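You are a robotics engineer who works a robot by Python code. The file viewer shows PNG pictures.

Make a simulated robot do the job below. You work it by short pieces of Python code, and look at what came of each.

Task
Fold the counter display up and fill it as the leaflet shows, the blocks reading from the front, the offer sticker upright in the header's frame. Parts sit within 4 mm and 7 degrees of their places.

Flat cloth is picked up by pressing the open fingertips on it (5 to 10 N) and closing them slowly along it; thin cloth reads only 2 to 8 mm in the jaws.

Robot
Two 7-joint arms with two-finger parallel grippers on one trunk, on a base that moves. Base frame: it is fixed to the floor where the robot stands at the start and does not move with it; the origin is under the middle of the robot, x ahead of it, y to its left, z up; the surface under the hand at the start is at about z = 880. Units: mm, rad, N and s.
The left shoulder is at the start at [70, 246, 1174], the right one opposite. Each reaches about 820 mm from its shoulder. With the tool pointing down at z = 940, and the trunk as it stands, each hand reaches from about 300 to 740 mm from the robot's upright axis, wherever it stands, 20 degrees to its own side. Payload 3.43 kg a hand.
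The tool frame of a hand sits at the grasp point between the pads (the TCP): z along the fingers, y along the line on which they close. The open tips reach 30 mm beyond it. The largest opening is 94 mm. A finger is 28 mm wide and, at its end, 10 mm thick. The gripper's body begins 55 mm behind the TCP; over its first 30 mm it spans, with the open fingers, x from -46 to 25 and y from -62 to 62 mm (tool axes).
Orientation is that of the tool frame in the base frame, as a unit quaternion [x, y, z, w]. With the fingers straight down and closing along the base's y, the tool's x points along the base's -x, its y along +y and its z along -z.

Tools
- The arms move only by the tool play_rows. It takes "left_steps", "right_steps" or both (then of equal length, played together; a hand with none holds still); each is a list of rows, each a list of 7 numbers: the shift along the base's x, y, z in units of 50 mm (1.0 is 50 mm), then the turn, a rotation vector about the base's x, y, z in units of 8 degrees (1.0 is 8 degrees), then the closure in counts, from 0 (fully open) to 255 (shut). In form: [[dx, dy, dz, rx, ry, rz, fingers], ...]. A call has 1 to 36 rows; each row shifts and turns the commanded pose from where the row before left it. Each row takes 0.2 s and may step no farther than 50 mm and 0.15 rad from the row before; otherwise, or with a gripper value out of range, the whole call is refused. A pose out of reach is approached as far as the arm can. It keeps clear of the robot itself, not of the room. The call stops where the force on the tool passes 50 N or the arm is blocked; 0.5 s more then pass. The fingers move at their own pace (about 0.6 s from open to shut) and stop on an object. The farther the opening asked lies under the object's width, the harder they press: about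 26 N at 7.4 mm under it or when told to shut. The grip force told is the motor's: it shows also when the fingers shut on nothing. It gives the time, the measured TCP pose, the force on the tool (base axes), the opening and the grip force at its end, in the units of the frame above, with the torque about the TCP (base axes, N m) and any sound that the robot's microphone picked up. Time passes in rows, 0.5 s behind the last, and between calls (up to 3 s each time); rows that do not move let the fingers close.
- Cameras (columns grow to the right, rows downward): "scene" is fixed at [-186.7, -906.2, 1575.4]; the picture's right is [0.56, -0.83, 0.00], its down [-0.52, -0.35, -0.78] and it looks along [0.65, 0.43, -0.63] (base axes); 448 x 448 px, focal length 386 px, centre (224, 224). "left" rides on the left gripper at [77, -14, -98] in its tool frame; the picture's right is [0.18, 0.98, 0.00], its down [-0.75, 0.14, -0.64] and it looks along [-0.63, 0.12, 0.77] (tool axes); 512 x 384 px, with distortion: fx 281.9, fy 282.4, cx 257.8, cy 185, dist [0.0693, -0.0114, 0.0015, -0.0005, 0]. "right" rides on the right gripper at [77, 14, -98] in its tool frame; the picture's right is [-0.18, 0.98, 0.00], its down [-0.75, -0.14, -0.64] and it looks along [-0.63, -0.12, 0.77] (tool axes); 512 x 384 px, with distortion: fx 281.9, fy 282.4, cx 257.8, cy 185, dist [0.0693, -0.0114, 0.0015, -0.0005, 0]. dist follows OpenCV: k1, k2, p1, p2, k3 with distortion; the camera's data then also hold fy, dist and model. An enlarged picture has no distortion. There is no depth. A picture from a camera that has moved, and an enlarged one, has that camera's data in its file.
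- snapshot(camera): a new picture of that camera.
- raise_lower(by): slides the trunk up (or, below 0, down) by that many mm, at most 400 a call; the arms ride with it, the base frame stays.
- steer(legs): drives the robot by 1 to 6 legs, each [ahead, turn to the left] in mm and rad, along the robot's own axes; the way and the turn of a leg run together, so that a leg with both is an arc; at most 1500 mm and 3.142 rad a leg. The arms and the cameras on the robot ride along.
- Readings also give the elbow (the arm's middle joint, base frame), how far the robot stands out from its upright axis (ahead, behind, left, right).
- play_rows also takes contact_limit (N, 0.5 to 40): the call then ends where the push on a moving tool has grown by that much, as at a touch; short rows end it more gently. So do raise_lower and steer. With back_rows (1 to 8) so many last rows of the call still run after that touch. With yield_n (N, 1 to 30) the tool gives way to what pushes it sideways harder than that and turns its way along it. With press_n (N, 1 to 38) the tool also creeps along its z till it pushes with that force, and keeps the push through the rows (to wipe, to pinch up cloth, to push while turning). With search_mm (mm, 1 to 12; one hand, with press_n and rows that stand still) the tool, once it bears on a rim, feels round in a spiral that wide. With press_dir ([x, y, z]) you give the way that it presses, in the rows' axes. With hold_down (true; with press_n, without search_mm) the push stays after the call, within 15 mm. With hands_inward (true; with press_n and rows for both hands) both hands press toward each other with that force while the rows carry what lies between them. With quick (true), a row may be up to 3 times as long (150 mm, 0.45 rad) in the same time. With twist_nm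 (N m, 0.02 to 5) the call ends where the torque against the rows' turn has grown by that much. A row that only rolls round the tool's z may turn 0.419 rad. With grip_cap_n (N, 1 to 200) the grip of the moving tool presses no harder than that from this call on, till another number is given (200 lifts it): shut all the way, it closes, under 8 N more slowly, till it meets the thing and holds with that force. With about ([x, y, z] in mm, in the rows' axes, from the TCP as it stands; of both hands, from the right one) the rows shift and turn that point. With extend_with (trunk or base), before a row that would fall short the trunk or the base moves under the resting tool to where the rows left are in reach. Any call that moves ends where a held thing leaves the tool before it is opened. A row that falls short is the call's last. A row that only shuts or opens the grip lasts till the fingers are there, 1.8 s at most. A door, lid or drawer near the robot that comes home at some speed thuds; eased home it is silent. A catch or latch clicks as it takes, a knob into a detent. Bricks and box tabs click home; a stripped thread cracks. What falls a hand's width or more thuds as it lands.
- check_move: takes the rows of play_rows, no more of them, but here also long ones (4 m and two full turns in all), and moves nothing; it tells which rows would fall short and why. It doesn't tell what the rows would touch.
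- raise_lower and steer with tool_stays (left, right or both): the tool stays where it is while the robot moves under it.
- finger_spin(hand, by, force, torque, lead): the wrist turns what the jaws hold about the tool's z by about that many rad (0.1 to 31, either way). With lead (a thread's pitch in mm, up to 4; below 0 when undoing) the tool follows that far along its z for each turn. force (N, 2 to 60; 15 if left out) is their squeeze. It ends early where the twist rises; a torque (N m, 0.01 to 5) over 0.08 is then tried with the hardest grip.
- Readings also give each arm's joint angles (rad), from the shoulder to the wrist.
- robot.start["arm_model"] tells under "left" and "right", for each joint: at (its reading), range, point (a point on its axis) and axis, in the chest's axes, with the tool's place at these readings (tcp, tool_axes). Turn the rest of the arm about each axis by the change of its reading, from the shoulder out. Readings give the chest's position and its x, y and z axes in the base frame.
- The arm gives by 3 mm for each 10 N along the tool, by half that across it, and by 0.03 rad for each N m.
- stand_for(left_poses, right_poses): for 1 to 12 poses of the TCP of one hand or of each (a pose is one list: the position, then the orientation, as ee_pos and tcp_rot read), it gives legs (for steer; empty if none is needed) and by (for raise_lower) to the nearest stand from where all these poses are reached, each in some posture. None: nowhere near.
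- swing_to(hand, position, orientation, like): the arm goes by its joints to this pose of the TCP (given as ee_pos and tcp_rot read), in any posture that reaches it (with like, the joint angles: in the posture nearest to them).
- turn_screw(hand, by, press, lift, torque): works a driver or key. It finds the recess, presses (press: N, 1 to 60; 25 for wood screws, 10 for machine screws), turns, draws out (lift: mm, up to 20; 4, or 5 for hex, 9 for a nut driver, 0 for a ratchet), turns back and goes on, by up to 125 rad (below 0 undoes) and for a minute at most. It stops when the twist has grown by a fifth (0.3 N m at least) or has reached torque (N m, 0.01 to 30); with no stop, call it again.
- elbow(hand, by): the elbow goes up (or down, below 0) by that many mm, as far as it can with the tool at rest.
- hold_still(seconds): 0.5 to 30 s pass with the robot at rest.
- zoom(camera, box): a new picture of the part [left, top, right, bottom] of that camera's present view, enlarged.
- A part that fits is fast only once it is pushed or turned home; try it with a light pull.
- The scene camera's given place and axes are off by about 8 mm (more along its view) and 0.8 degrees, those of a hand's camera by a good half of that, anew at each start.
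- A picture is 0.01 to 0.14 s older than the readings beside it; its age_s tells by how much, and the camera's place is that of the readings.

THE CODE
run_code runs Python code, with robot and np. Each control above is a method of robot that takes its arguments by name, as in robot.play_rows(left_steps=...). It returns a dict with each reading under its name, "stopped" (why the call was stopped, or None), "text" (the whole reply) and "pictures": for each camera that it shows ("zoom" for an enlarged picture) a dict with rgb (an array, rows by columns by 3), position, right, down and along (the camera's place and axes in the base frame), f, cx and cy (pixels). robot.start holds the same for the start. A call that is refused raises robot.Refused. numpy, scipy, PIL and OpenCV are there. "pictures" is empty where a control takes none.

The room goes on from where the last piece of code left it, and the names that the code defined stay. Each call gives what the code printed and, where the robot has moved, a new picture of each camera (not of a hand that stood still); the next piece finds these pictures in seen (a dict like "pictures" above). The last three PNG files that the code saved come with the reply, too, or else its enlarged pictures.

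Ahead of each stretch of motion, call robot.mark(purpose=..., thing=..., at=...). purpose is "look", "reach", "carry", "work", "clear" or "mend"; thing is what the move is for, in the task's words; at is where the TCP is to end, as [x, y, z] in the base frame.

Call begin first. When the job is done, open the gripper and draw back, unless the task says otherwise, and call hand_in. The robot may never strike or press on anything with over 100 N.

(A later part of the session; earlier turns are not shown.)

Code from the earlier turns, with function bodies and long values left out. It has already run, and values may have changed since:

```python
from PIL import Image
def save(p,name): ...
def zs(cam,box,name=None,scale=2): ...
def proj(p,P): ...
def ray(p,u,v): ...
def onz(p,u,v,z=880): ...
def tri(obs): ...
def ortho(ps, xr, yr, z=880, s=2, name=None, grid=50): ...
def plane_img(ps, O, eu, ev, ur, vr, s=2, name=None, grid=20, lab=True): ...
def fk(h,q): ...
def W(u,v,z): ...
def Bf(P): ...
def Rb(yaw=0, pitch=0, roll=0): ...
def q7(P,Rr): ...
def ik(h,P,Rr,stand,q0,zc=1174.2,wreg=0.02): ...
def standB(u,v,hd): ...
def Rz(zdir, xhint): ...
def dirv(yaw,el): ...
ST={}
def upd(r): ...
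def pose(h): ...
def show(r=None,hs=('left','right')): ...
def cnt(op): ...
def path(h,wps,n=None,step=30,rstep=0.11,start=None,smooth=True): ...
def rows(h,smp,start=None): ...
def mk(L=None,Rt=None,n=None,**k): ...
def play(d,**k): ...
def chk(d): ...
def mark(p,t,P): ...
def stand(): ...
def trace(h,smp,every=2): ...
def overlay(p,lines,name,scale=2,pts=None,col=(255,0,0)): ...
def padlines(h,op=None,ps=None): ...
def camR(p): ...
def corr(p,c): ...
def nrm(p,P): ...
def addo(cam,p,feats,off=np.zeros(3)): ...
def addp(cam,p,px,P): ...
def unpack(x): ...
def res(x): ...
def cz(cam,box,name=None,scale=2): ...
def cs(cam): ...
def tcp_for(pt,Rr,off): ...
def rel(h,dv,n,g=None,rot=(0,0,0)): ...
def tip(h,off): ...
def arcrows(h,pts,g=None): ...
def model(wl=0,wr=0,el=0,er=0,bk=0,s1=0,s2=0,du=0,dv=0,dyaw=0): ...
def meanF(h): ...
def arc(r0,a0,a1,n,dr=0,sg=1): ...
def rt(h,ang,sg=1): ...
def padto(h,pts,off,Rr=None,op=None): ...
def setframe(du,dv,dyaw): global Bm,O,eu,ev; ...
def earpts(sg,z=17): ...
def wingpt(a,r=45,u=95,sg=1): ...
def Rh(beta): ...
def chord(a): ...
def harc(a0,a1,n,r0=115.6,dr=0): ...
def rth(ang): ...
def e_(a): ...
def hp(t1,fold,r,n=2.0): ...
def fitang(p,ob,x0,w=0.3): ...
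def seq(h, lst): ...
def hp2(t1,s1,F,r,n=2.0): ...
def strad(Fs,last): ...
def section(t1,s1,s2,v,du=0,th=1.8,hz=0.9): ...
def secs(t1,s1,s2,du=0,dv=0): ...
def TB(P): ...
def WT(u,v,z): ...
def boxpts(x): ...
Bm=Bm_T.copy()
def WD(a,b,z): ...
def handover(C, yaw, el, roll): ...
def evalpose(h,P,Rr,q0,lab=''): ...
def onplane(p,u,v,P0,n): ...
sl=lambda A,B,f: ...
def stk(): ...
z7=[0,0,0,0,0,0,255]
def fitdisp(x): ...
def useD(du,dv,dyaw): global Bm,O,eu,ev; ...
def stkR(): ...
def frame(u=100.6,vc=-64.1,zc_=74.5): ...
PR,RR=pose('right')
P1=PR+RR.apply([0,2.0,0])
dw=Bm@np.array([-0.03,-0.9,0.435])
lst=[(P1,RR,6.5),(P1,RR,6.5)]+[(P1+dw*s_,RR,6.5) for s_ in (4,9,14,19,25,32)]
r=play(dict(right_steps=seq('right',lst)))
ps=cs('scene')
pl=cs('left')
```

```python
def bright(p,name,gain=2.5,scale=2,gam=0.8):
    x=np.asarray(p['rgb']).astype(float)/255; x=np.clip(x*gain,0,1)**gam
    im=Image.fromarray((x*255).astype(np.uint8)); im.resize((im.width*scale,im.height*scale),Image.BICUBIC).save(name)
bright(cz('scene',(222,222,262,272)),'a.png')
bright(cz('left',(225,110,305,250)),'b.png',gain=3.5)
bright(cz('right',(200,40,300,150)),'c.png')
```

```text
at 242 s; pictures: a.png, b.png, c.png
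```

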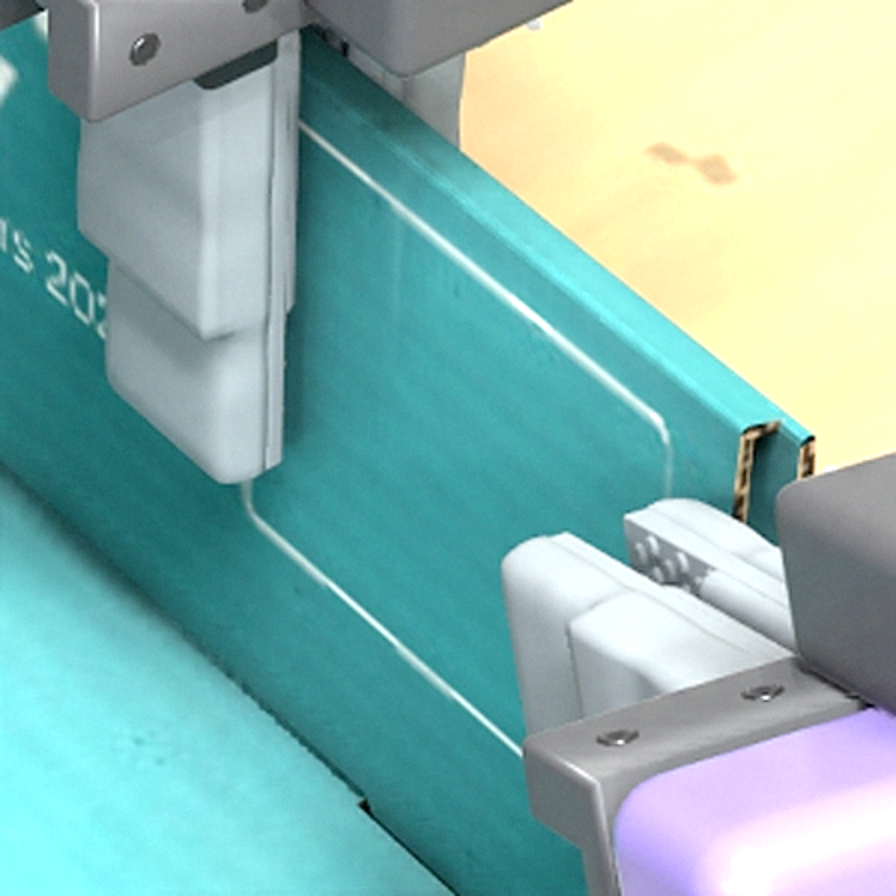

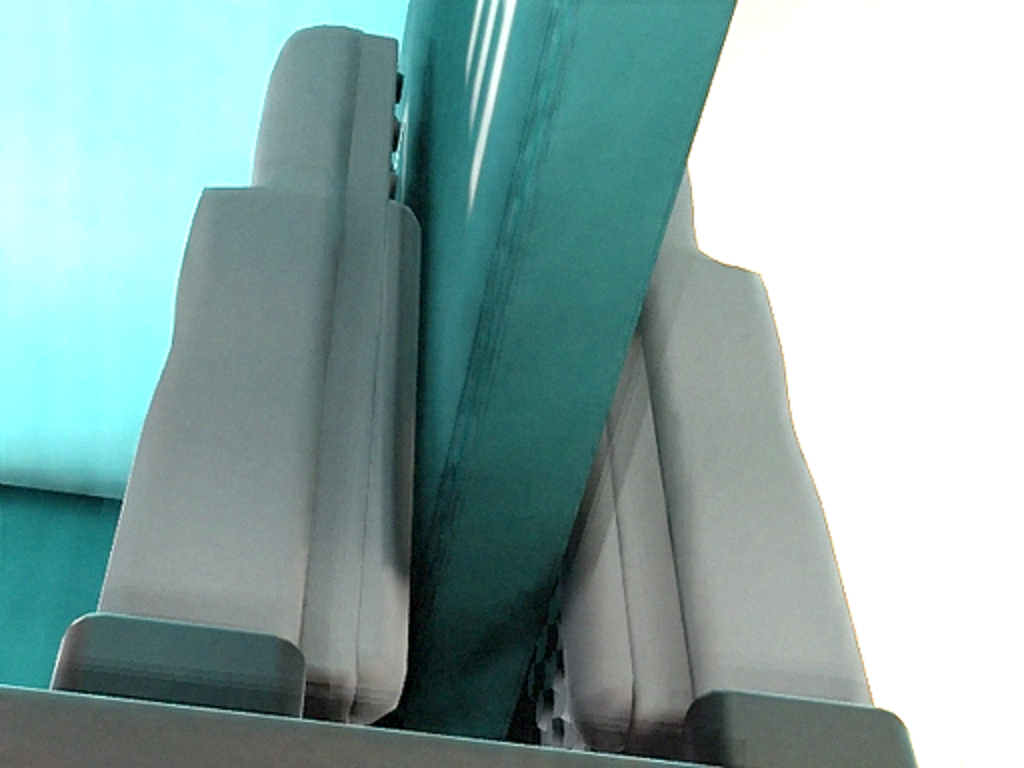

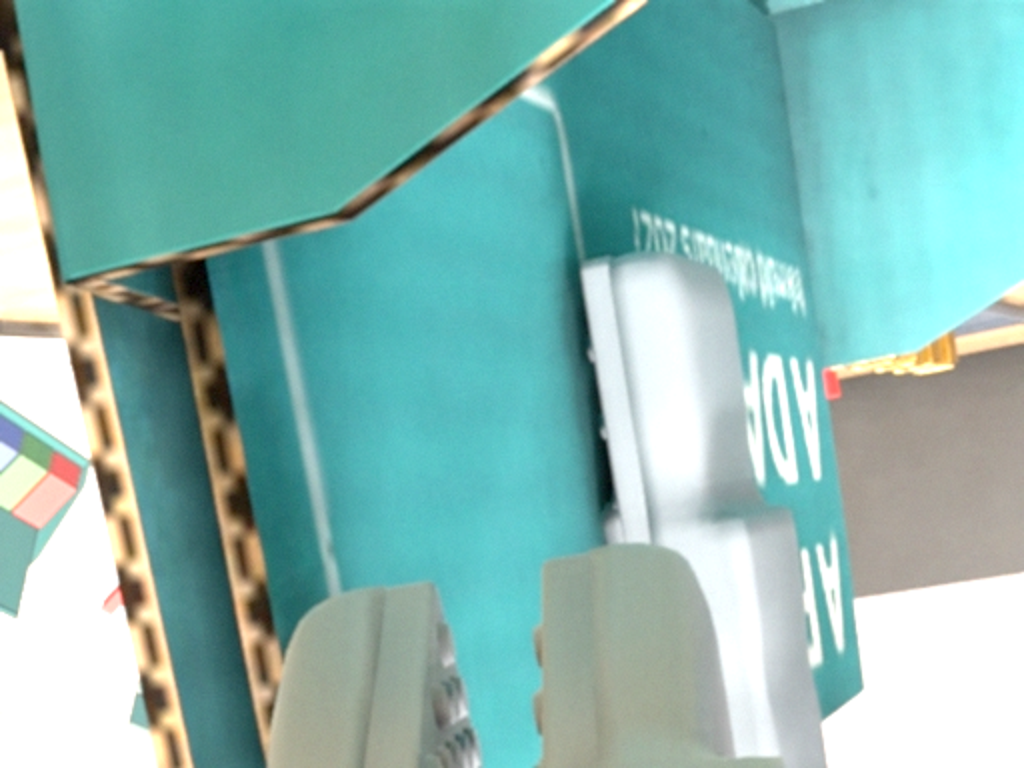

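```python
Rlk=Rz(dirv(90,35),(0,0,-1))
Plk=tcp_for((119.3,-150,118),Rlk,[0,0,30])
PR,RR=pose('right')
mark('mend','offer sticker',Plk)
d=mk(Rt=[(tcp_for((88,-146,110),sl(RR,Rlk,0.4),[0,0,30]),sl(RR,Rlk,0.4),20),(Plk,Rlk,50)],step=14)
r=play(d)
pr=cs('right'); print(np.round(Bf(pr['position']),1))
overlay(pr,[],'b.png')
c1=proj(pr,W(105.3,-122,90)); print(c1)
bright(cz('right',(c1[0]-60,c1[1]-70,c1[0]+60,c1[1]+70)),'c.png',gain=3)
ps=cs('scene'); overlay(ps,[],'a.png')
```

```text
t 243.1 stopped: None | []
right uvz [ 120.8 -174.6  134.6] z [-0.004  0.819 -0.573] x [-0.   -0.57 -0.82] F [ 0.3  0.1 -0.6] T [0.   0.   0.01] op 50.1 g 0.0 q [ 1.31  0.58  1.83  1.34 -0.39 -1.65 -0.86]
[ 101.6 -296.7  123.5]
[270.87103731 102.26208458]
at 243 s; pictures: scene, right, b.png, c.png, a.png
```

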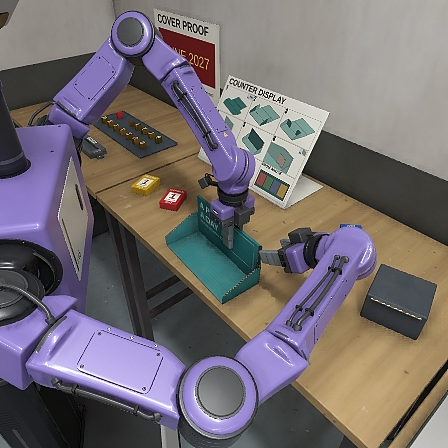

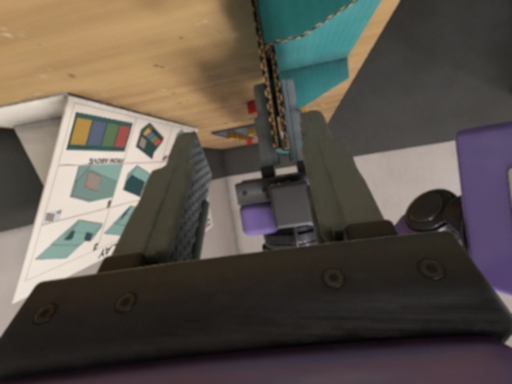

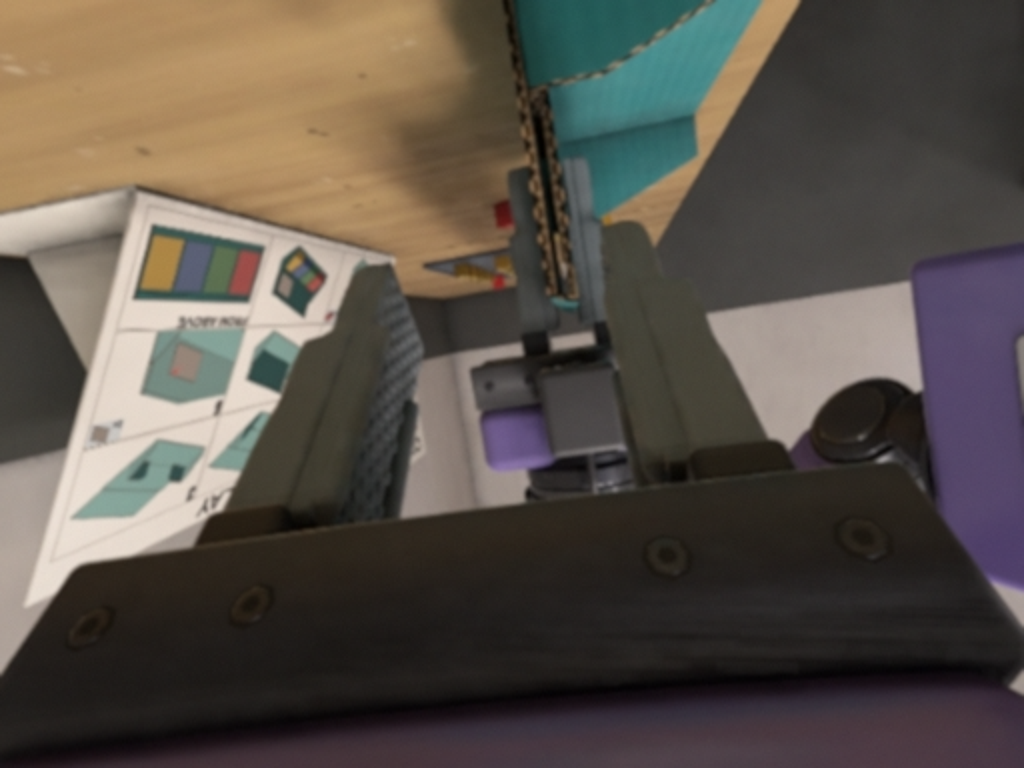

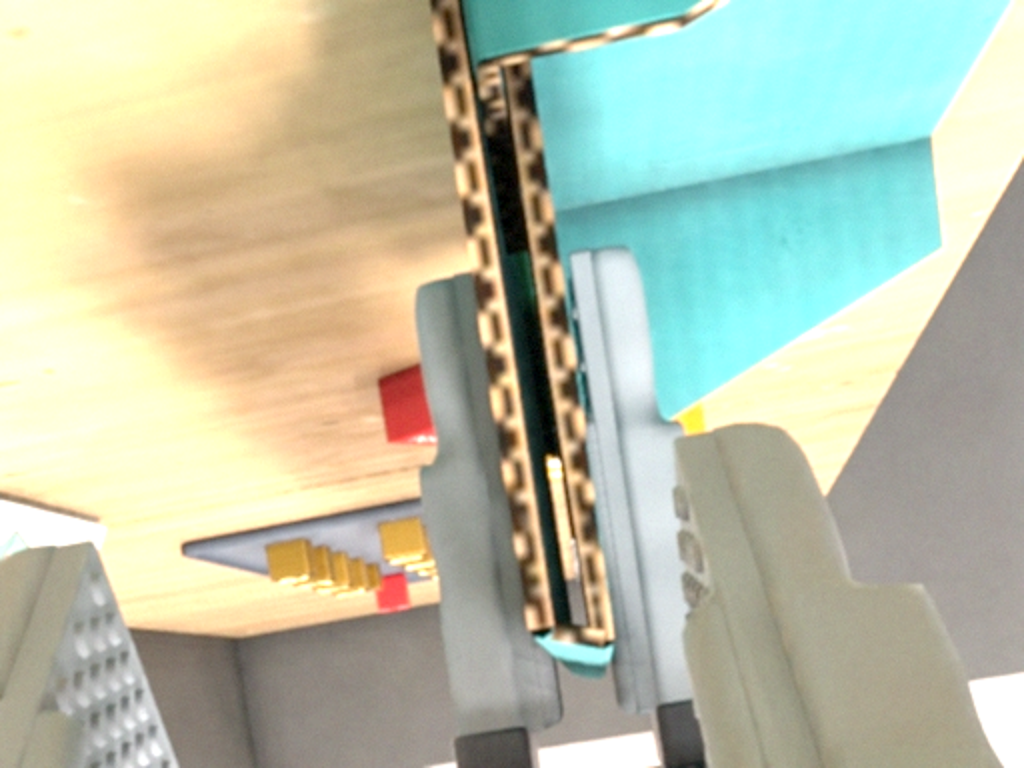

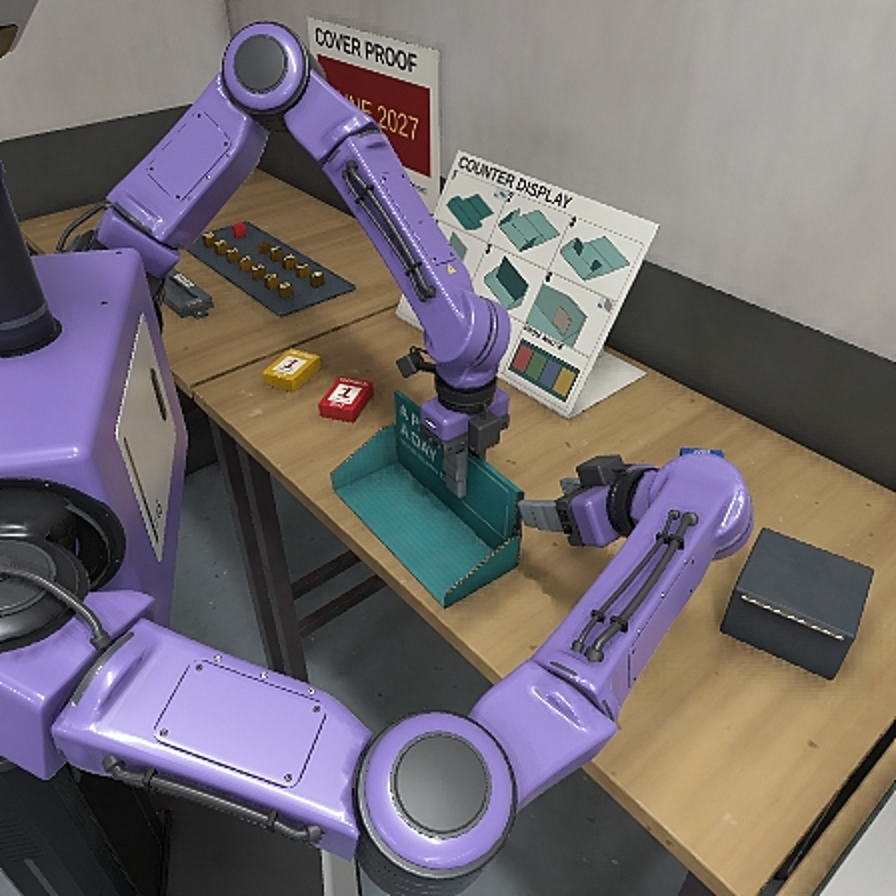

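```python
z1=cz('right',(250,35,290,85)); bright(z1,'a.png',gain=4)
z2=cz('right',(255,70,300,155)); bright(z2,'b.png',gain=5)
z3=cz('scene',(245,240,275,285)); bright(z3,'c.png',gain=2.5)
print(z1['rgb'].shape)
```

```text
(384, 512, 3)
at 243 s; pictures: a.png, b.png, c.png
```

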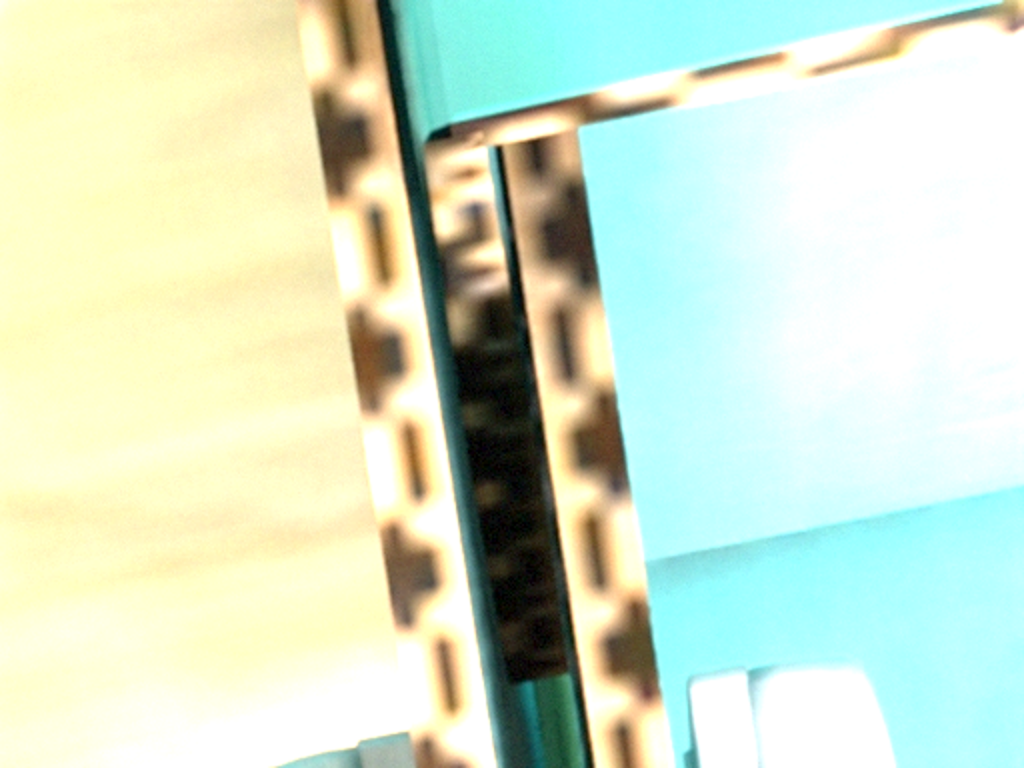

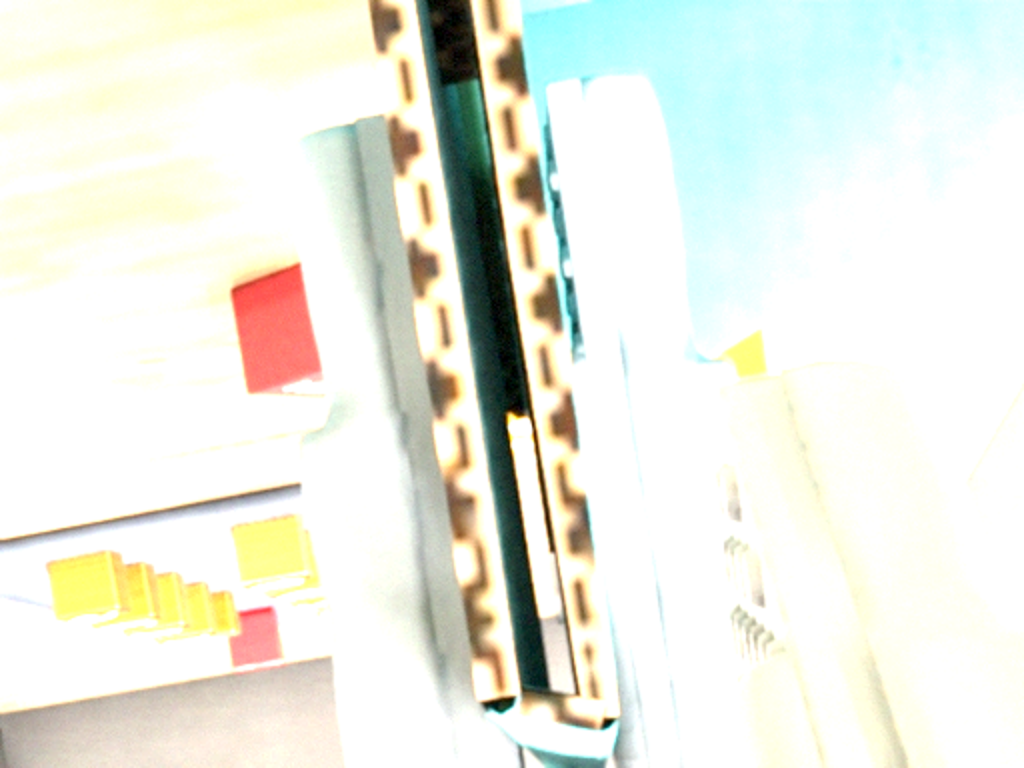

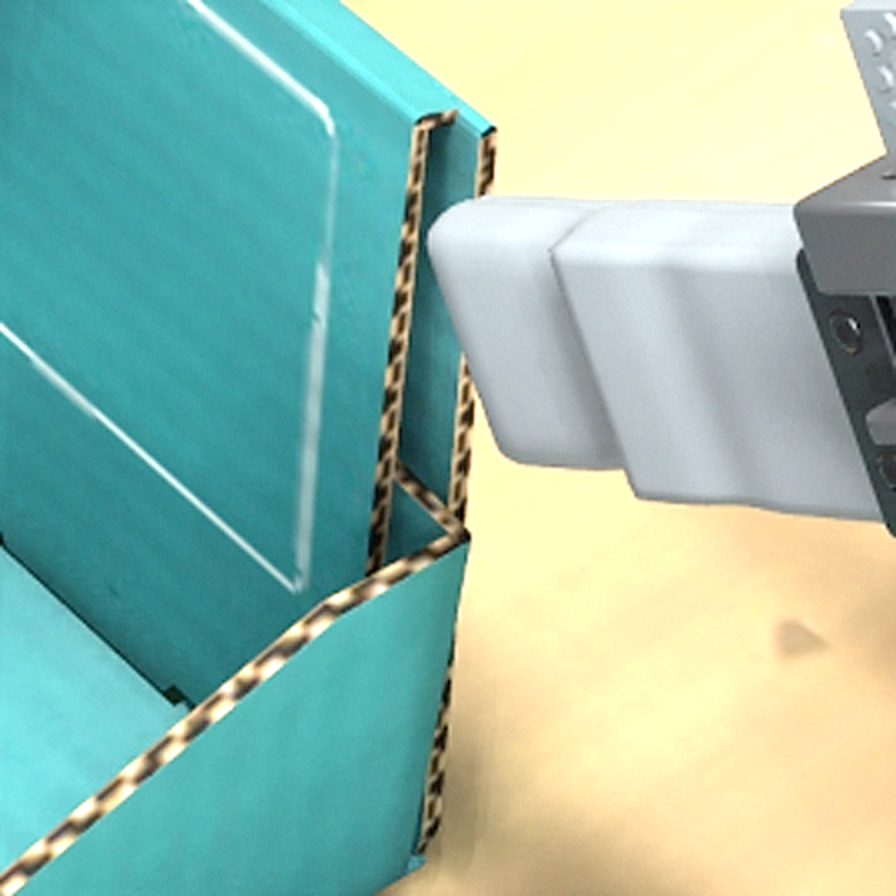

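```python
mark('clear','offer sticker',pose('left')[0])
g=round(cnt(21))
r=play(dict(left_steps=[[0,0,0,0,0,0,g]]*2),grip_cap_n=200); print([l for l in r['text'].split('\n') if 'heard' in l])
h1=cz('scene',(215,215,285,285),'a.png')
bright(cz('right',(c1[0]-60,c1[1]-70,c1[0]+60,c1[1]+70)),'c.png',gain=2.5)
bright(cz('left',(225,110,305,250)),'b.png',gain=2.5)
```

```text
t 243.9 stopped: None | ['left_mean force: [0.0, -0.13, -0.09]', 'right_mean force: [-0.27, 0.2, -0.02]']
left uvz [105.1 -24.   85.9] z [-0.002  0.001 -1.   ] x [-0.01  1.    0.  ] F [ 0.1 -0.2  0.6] T [-0.02  0.05  0.04] op 21.0 g 0.4 q [ 2.39  0.24  0.64  1.92 -0.55 -0.99  0.11]
[]
at 244 s; pictures: scene, left, a.png, c.png, b.png
```

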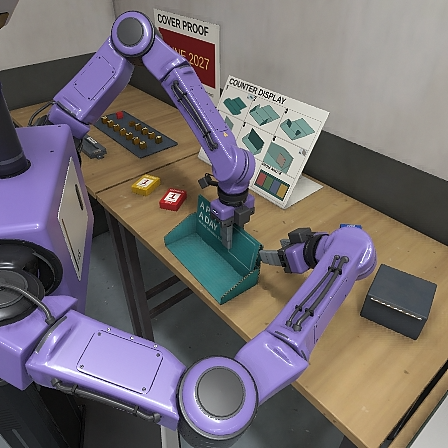

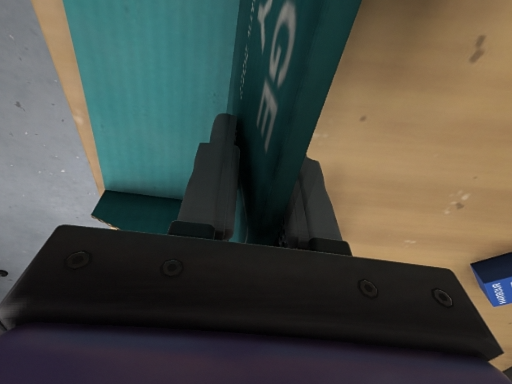

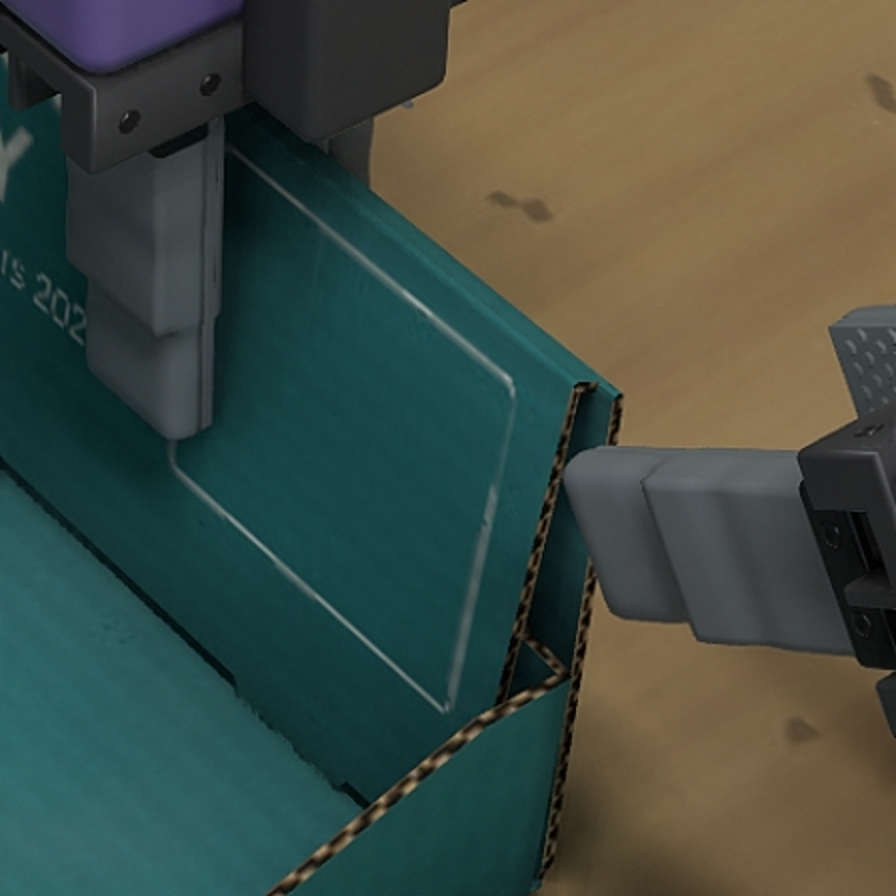

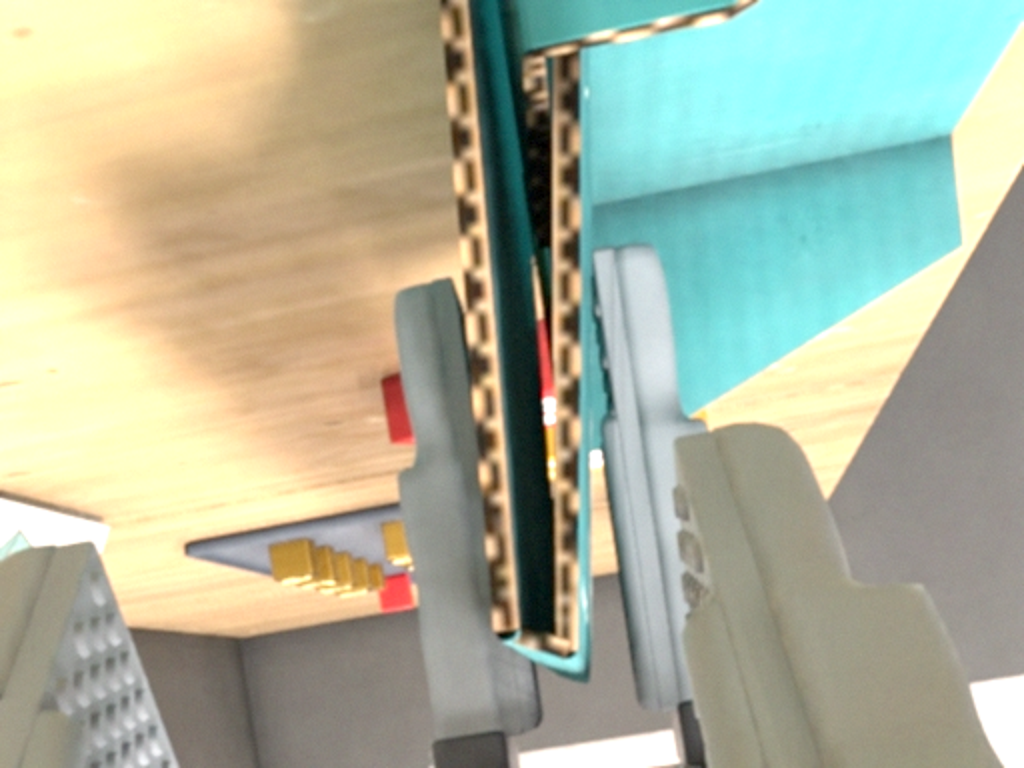

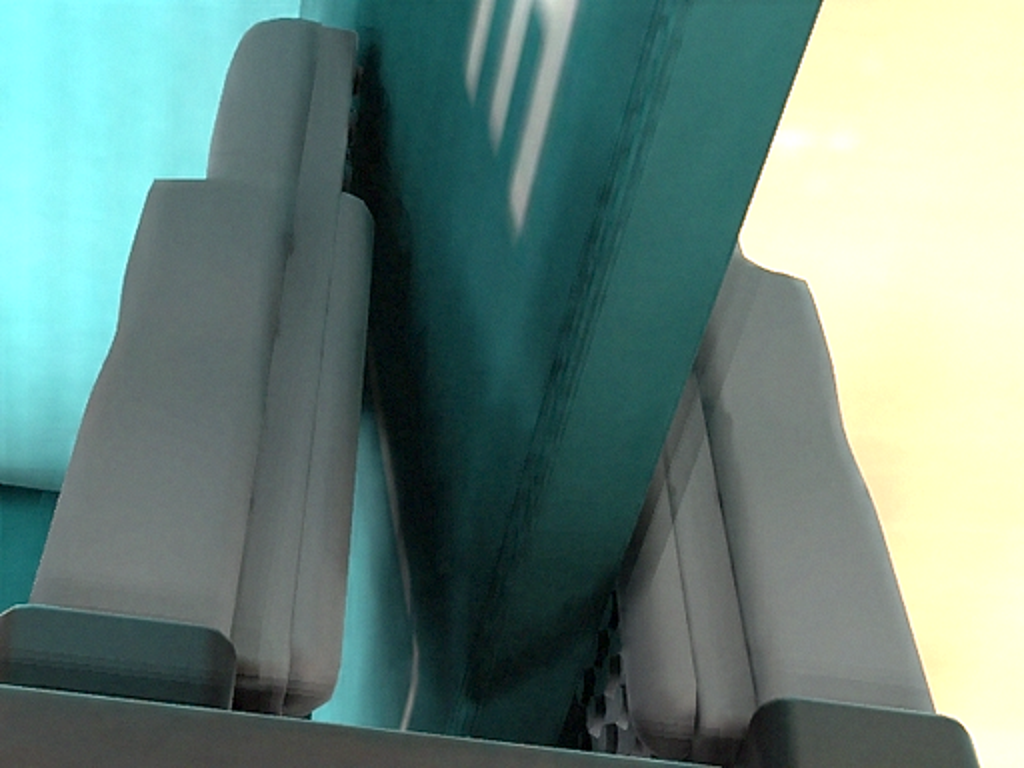

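```python
def tile(boxes,name,cam='scene',gain=1.5):
    ims=[np.clip(np.asarray(cz(cam,b)['rgb']).astype(float)*gain,0,255).astype(np.uint8) for b in boxes]
    im=np.concatenate([np.concatenate(ims[:2],1),np.concatenate(ims[2:],1)],0); Image.fromarray(im).save(name)
tile([(70,200,200,330),(170,270,300,400),(60,318,190,448),(260,318,390,448)],'a.png',gain=1.8)
tile([(0,60,130,190),(100,110,230,240),(250,150,380,280),(318,230,448,360)],'b.png',gain=1.2)
bright(cz('scene',(185,255,265,310)),'c.png',gain=2.0)
```

```text
at 244 s; pictures: a.png, b.png, c.png
```

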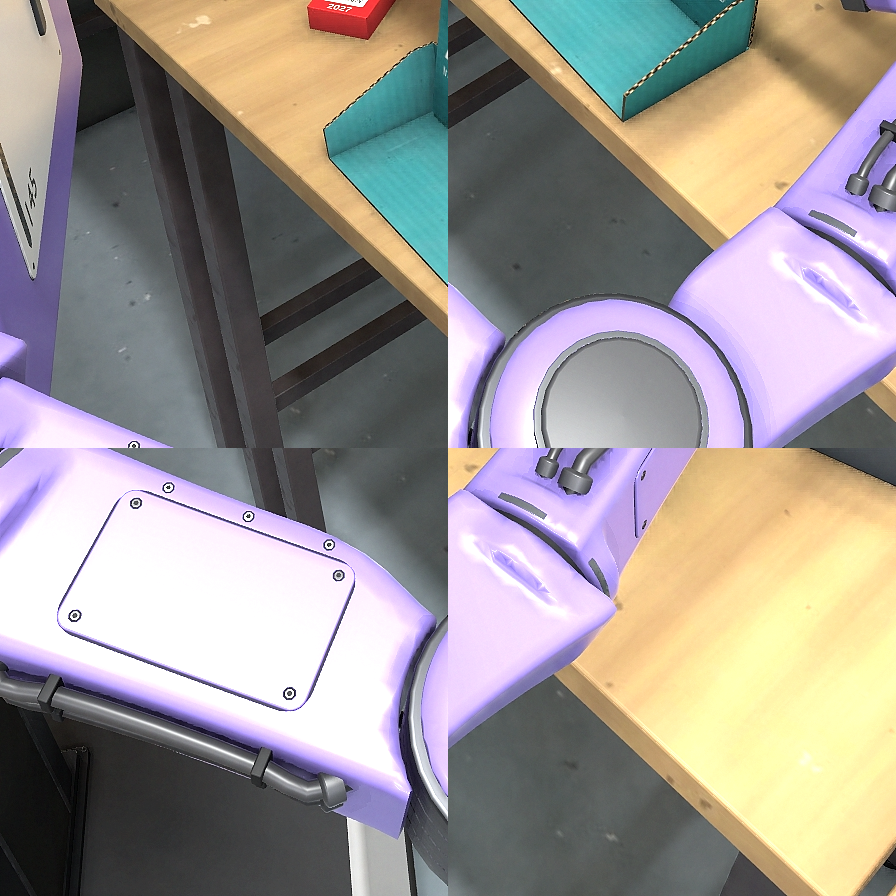

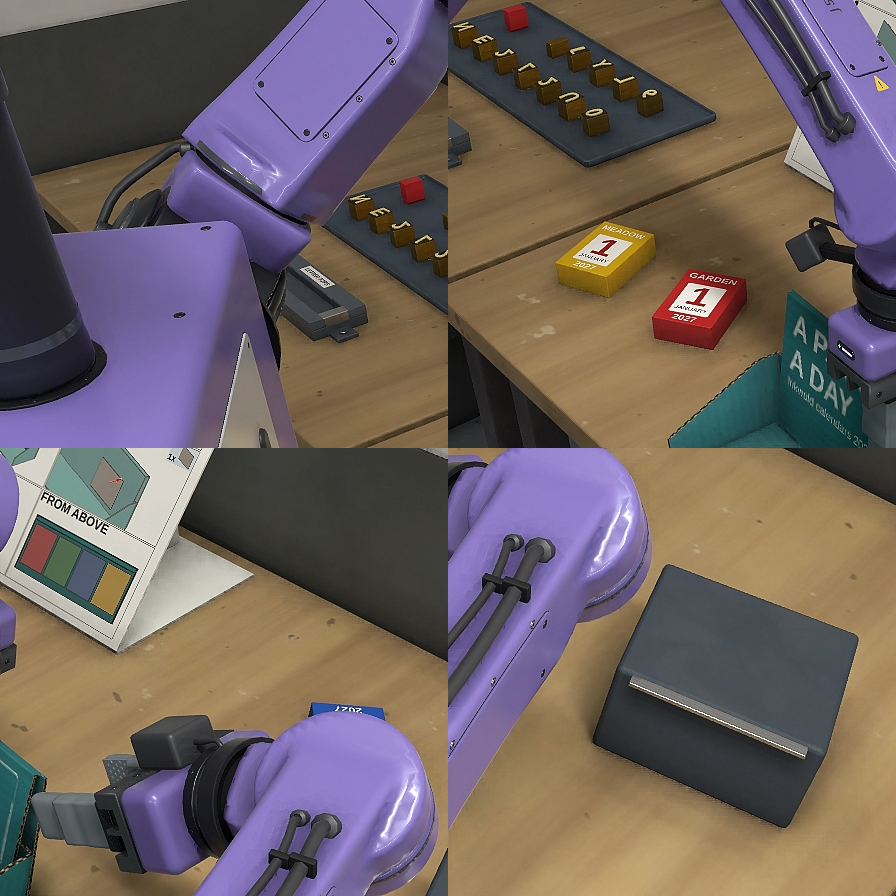

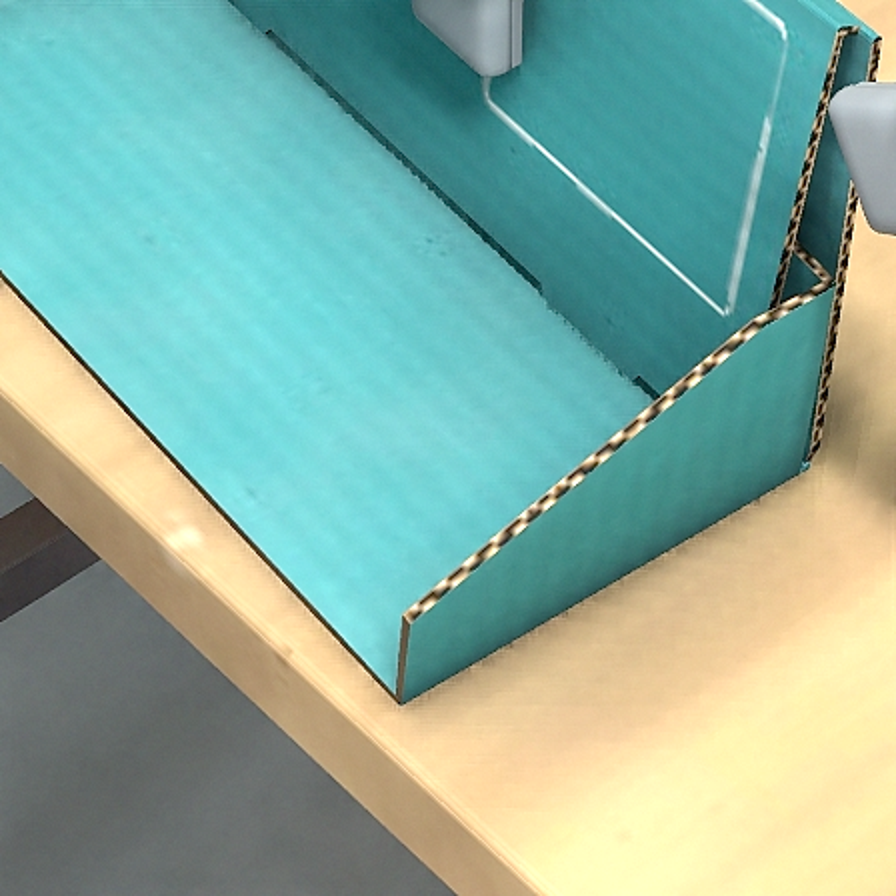

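```python
g=round(cnt(11.7))
mark('mend','counter display',pose('left')[0]+np.array([0,0,70.]))
r=play(dict(left_steps=[[0,0,0,0,0,0,g]]*2))
r=play(dict(left_steps=rel('left',(0,0,8),1,g=g)+rel('left',(0,0,54),3,g=g)+rel('left',(0,0,8),1,g=g)+rel('left',(0,0,0),2,g=g))); print(meanF('left'),[l for l in r['text'].split('\n') if 'heard' in l])
h1=cz('scene',(150,170,300,320),'a.png')
pr=cs('right'); overlay(pr,[],'b.png')
```

```text
t 244.7 stopped: None | ['left_mean force: [-0.1, 0.2, 0.25]', 'right_mean force: [0.01, 0.13, -0.34]']
left uvz [104.9 -24.4  86.1] z [-0.001 -0.002 -1.   ] x [-0.01  1.   -0.  ] F [ 0.2  0.2 -0.8] T [ 0.02 -0.03 -0.03] op 13.8 g 6.0 q [ 2.39  0.24  0.64  1.92 -0.55 -0.99  0.11]
t 246.2 stopped: None | ['left_mean force: [-0.47, 0.18, -0.35]', 'right_mean force: [-0.05, 0.18, -0.16]']
left uvz [104.2 -24.1 156.6] z [ 0.  0. -1.] x [-0.  1.  0.] F [-0.5  0.1 -1. ] T [ 0.   -0.01 -0.03] op 13.8 g 5.8 q [ 2.51  0.3   0.7   1.91 -0.41 -1.18  0.12]
[-0.5   0.01 -0.35] []
at 246 s; pictures: scene, left, a.png, b.png
```

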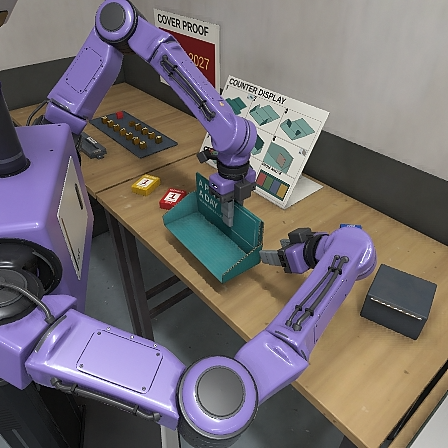

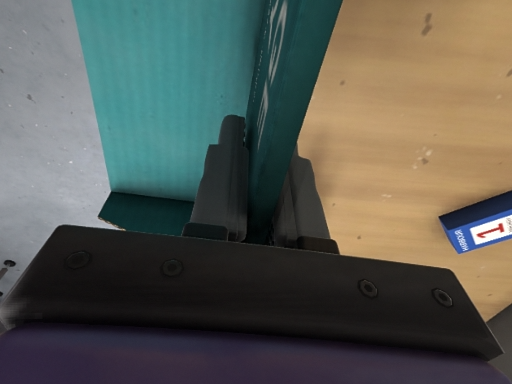

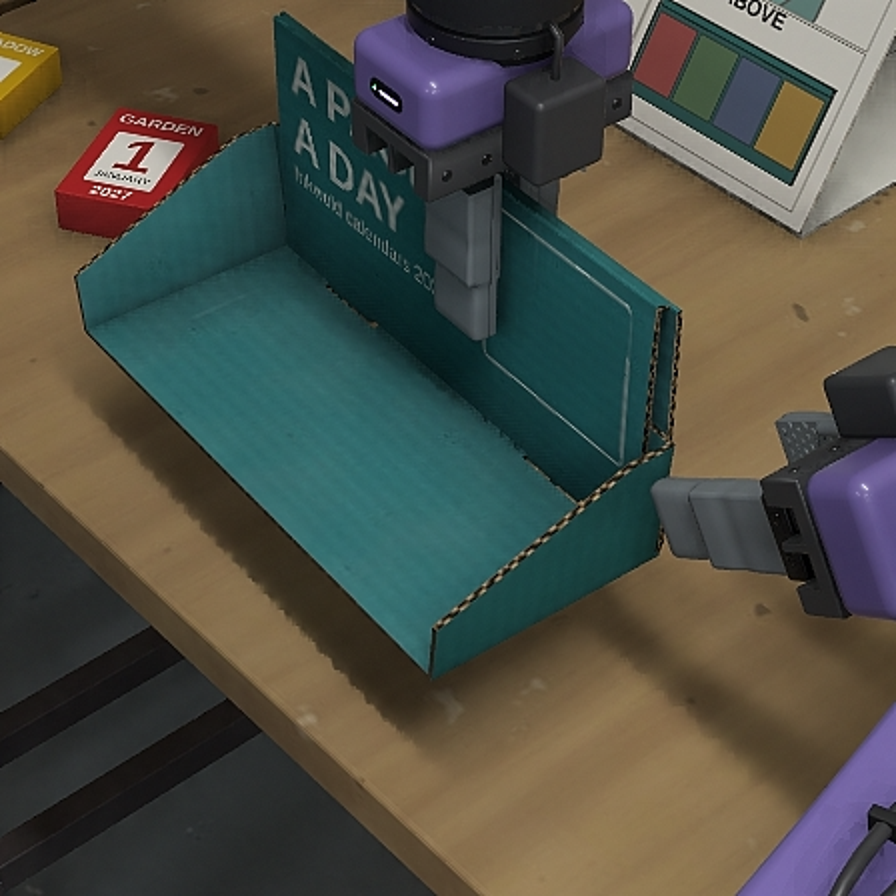

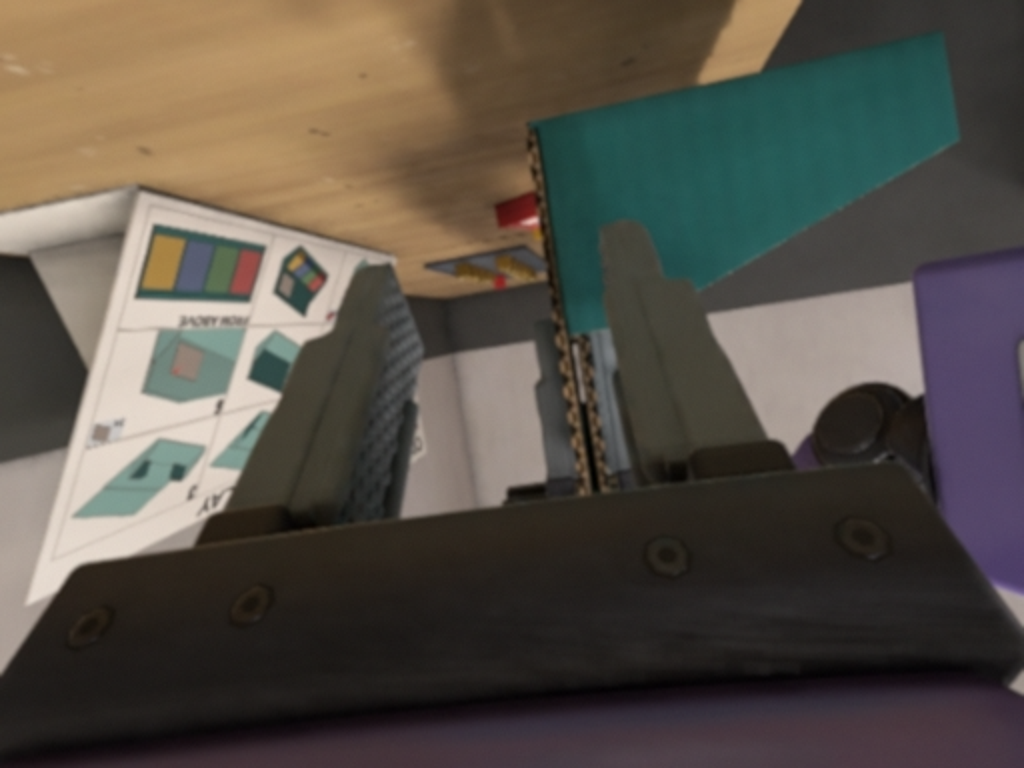

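```python
print({k:v for k,v in ST.items() if not k.startswith(('left','right'))})
bright(cz('right',(250,140,330,250)),'b.png',gain=3)
bright(cz('scene',(215,205,275,275)),'a.png',gain=2.2)
pl=cs('left'); overlay(pl,[],'c.png')
```

```text
{'stopped': None, 'time_s': 246.2, 'trunk travel left (down, up)': [-753.0, 87.0], 'robot x, y, heading': [30.8, -276.2, -0.78], 'stands out': [654.0, 272.0, 384.0, 456.0], 'chest position': [29.0, -272.6, 1172.1], 'chest axes': [[0.713, -0.7011, -0.0001], [0.7011, 0.713, 0.0001], [0.0, -0.0002, 1.0]], 'arm_model': {'left': {'at': [2.49041, -0.13788, 0.66986, 1.21248, 0.16947, -1.59401, 1.16972], 'range': [[-1.15192, 2.96706], [-0.40143, 2.56563], [-2.56563, 2.56563], [0.03491, 2.51327], [-2.86234, 2.86234], [-2.86234, 2.86234], [-3.00197, 3.00197]], 'point': [[69.9, 177.3, 0.0], [69.9, 246.5, 0.0], [122.0, 234.6, 68.5], [260.7, 188.6, 212.1], [351.2, 124.3, 214.8], [520.9, -17.6, 162.0], [521.0, -17.6, 107.0]], 'axis': [[0.0, -1.0, 0.0002], [-0.7954, 0.0001, 0.606], [-0.6003, 0.1372, -0.7879], [0.5591, 0.7765, -0.2907], [-0.7461, 0.6241, 0.232], [-0.7975, -0.3378, 0.4998], [-0.0006, 0.0004, 1.0]], 'slides': [False, False, False, False, False, False, False], 'tcp': [521.0, -17.7, -28.0], 'tool_axes': [[-1.0, 0.0001, -0.0006], [0.0001, 1.0, -0.0004], [0.0006, -0.0004, -1.0]]}, 'right': {'at': [1.20986, 1.96803, 2.56005, 2.19737, 0.05864, -2.63859, 1.51023], 'range': [[-1.15192, 2.96706], [-0.40143, 2.56563], [-2.56563, 2.56563], [0.03491, 2.51327], [-2.86234, 2.86234], [-2.86234, 2.86234], [-3.00197, 3.00197]], 'point': [[69.9, -176.8, 0.1], [69.9, -246.0, 0.1], [38.4, -326.1, 12.0], [-12.1, -519.3, 57.6], [82.0, -505.7, 115.1], [271.9, -421.9, 207.9], [272.0, -421.8, 152.9]], 'axis': [[0.0, -1.0, 0.0002], [-0.353, -0.0002, -0.9356],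 [-0.362, -0.9221, 0.1368], [-0.527, 0.3234, 0.7859], [0.8351, 0.3687, 0.4082], [0.8652, -0.0509, -0.4988], [0.0016, 0.0003, -1.0]], 'slides': [False, False, False, False, False, False, False], 'tcp': [272.2, -421.8, 17.9], 'tool_axes': [[-1.0, -0.0016, -0.0016], [-0.0016, 1.0, 0.0003], [0.0016, 0.0003, -1.0]]}}, 'stopped in row 9 (left hand)': 'the held thing left the tool; the commanded pose is now the measured one', 'stopped in row 12 (left hand)': "the force on the tool changed by as much as was asked; the commanded pose now lies on the row's line, as far along as the tool got", 'stopped in row 8 (left hand)': "the force on the tool changed by as much as was asked; the commanded pose now lies on the row's line, as far along as the tool got", 'stopped in row 7 (left hand)': "the force on the tool changed by as much as was asked; the commanded pose now lies on the row's line, as far along as the tool got", 'stops so far': '1, the hardest at 67 N', 'stopped in row 14 (left hand)': 'the force on the tool passed its limit at 67 N (the readings are from after the stop); the commanded pose is now the measured one', 'heard': 'click, click', 'stopped in row 5 (left hand)': "the force on the tool changed by as much as was asked; the commanded pose now lies on the row's line, as far along as the tool got"}
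at 246 s; pictures: b.png, a.png, c.png
```

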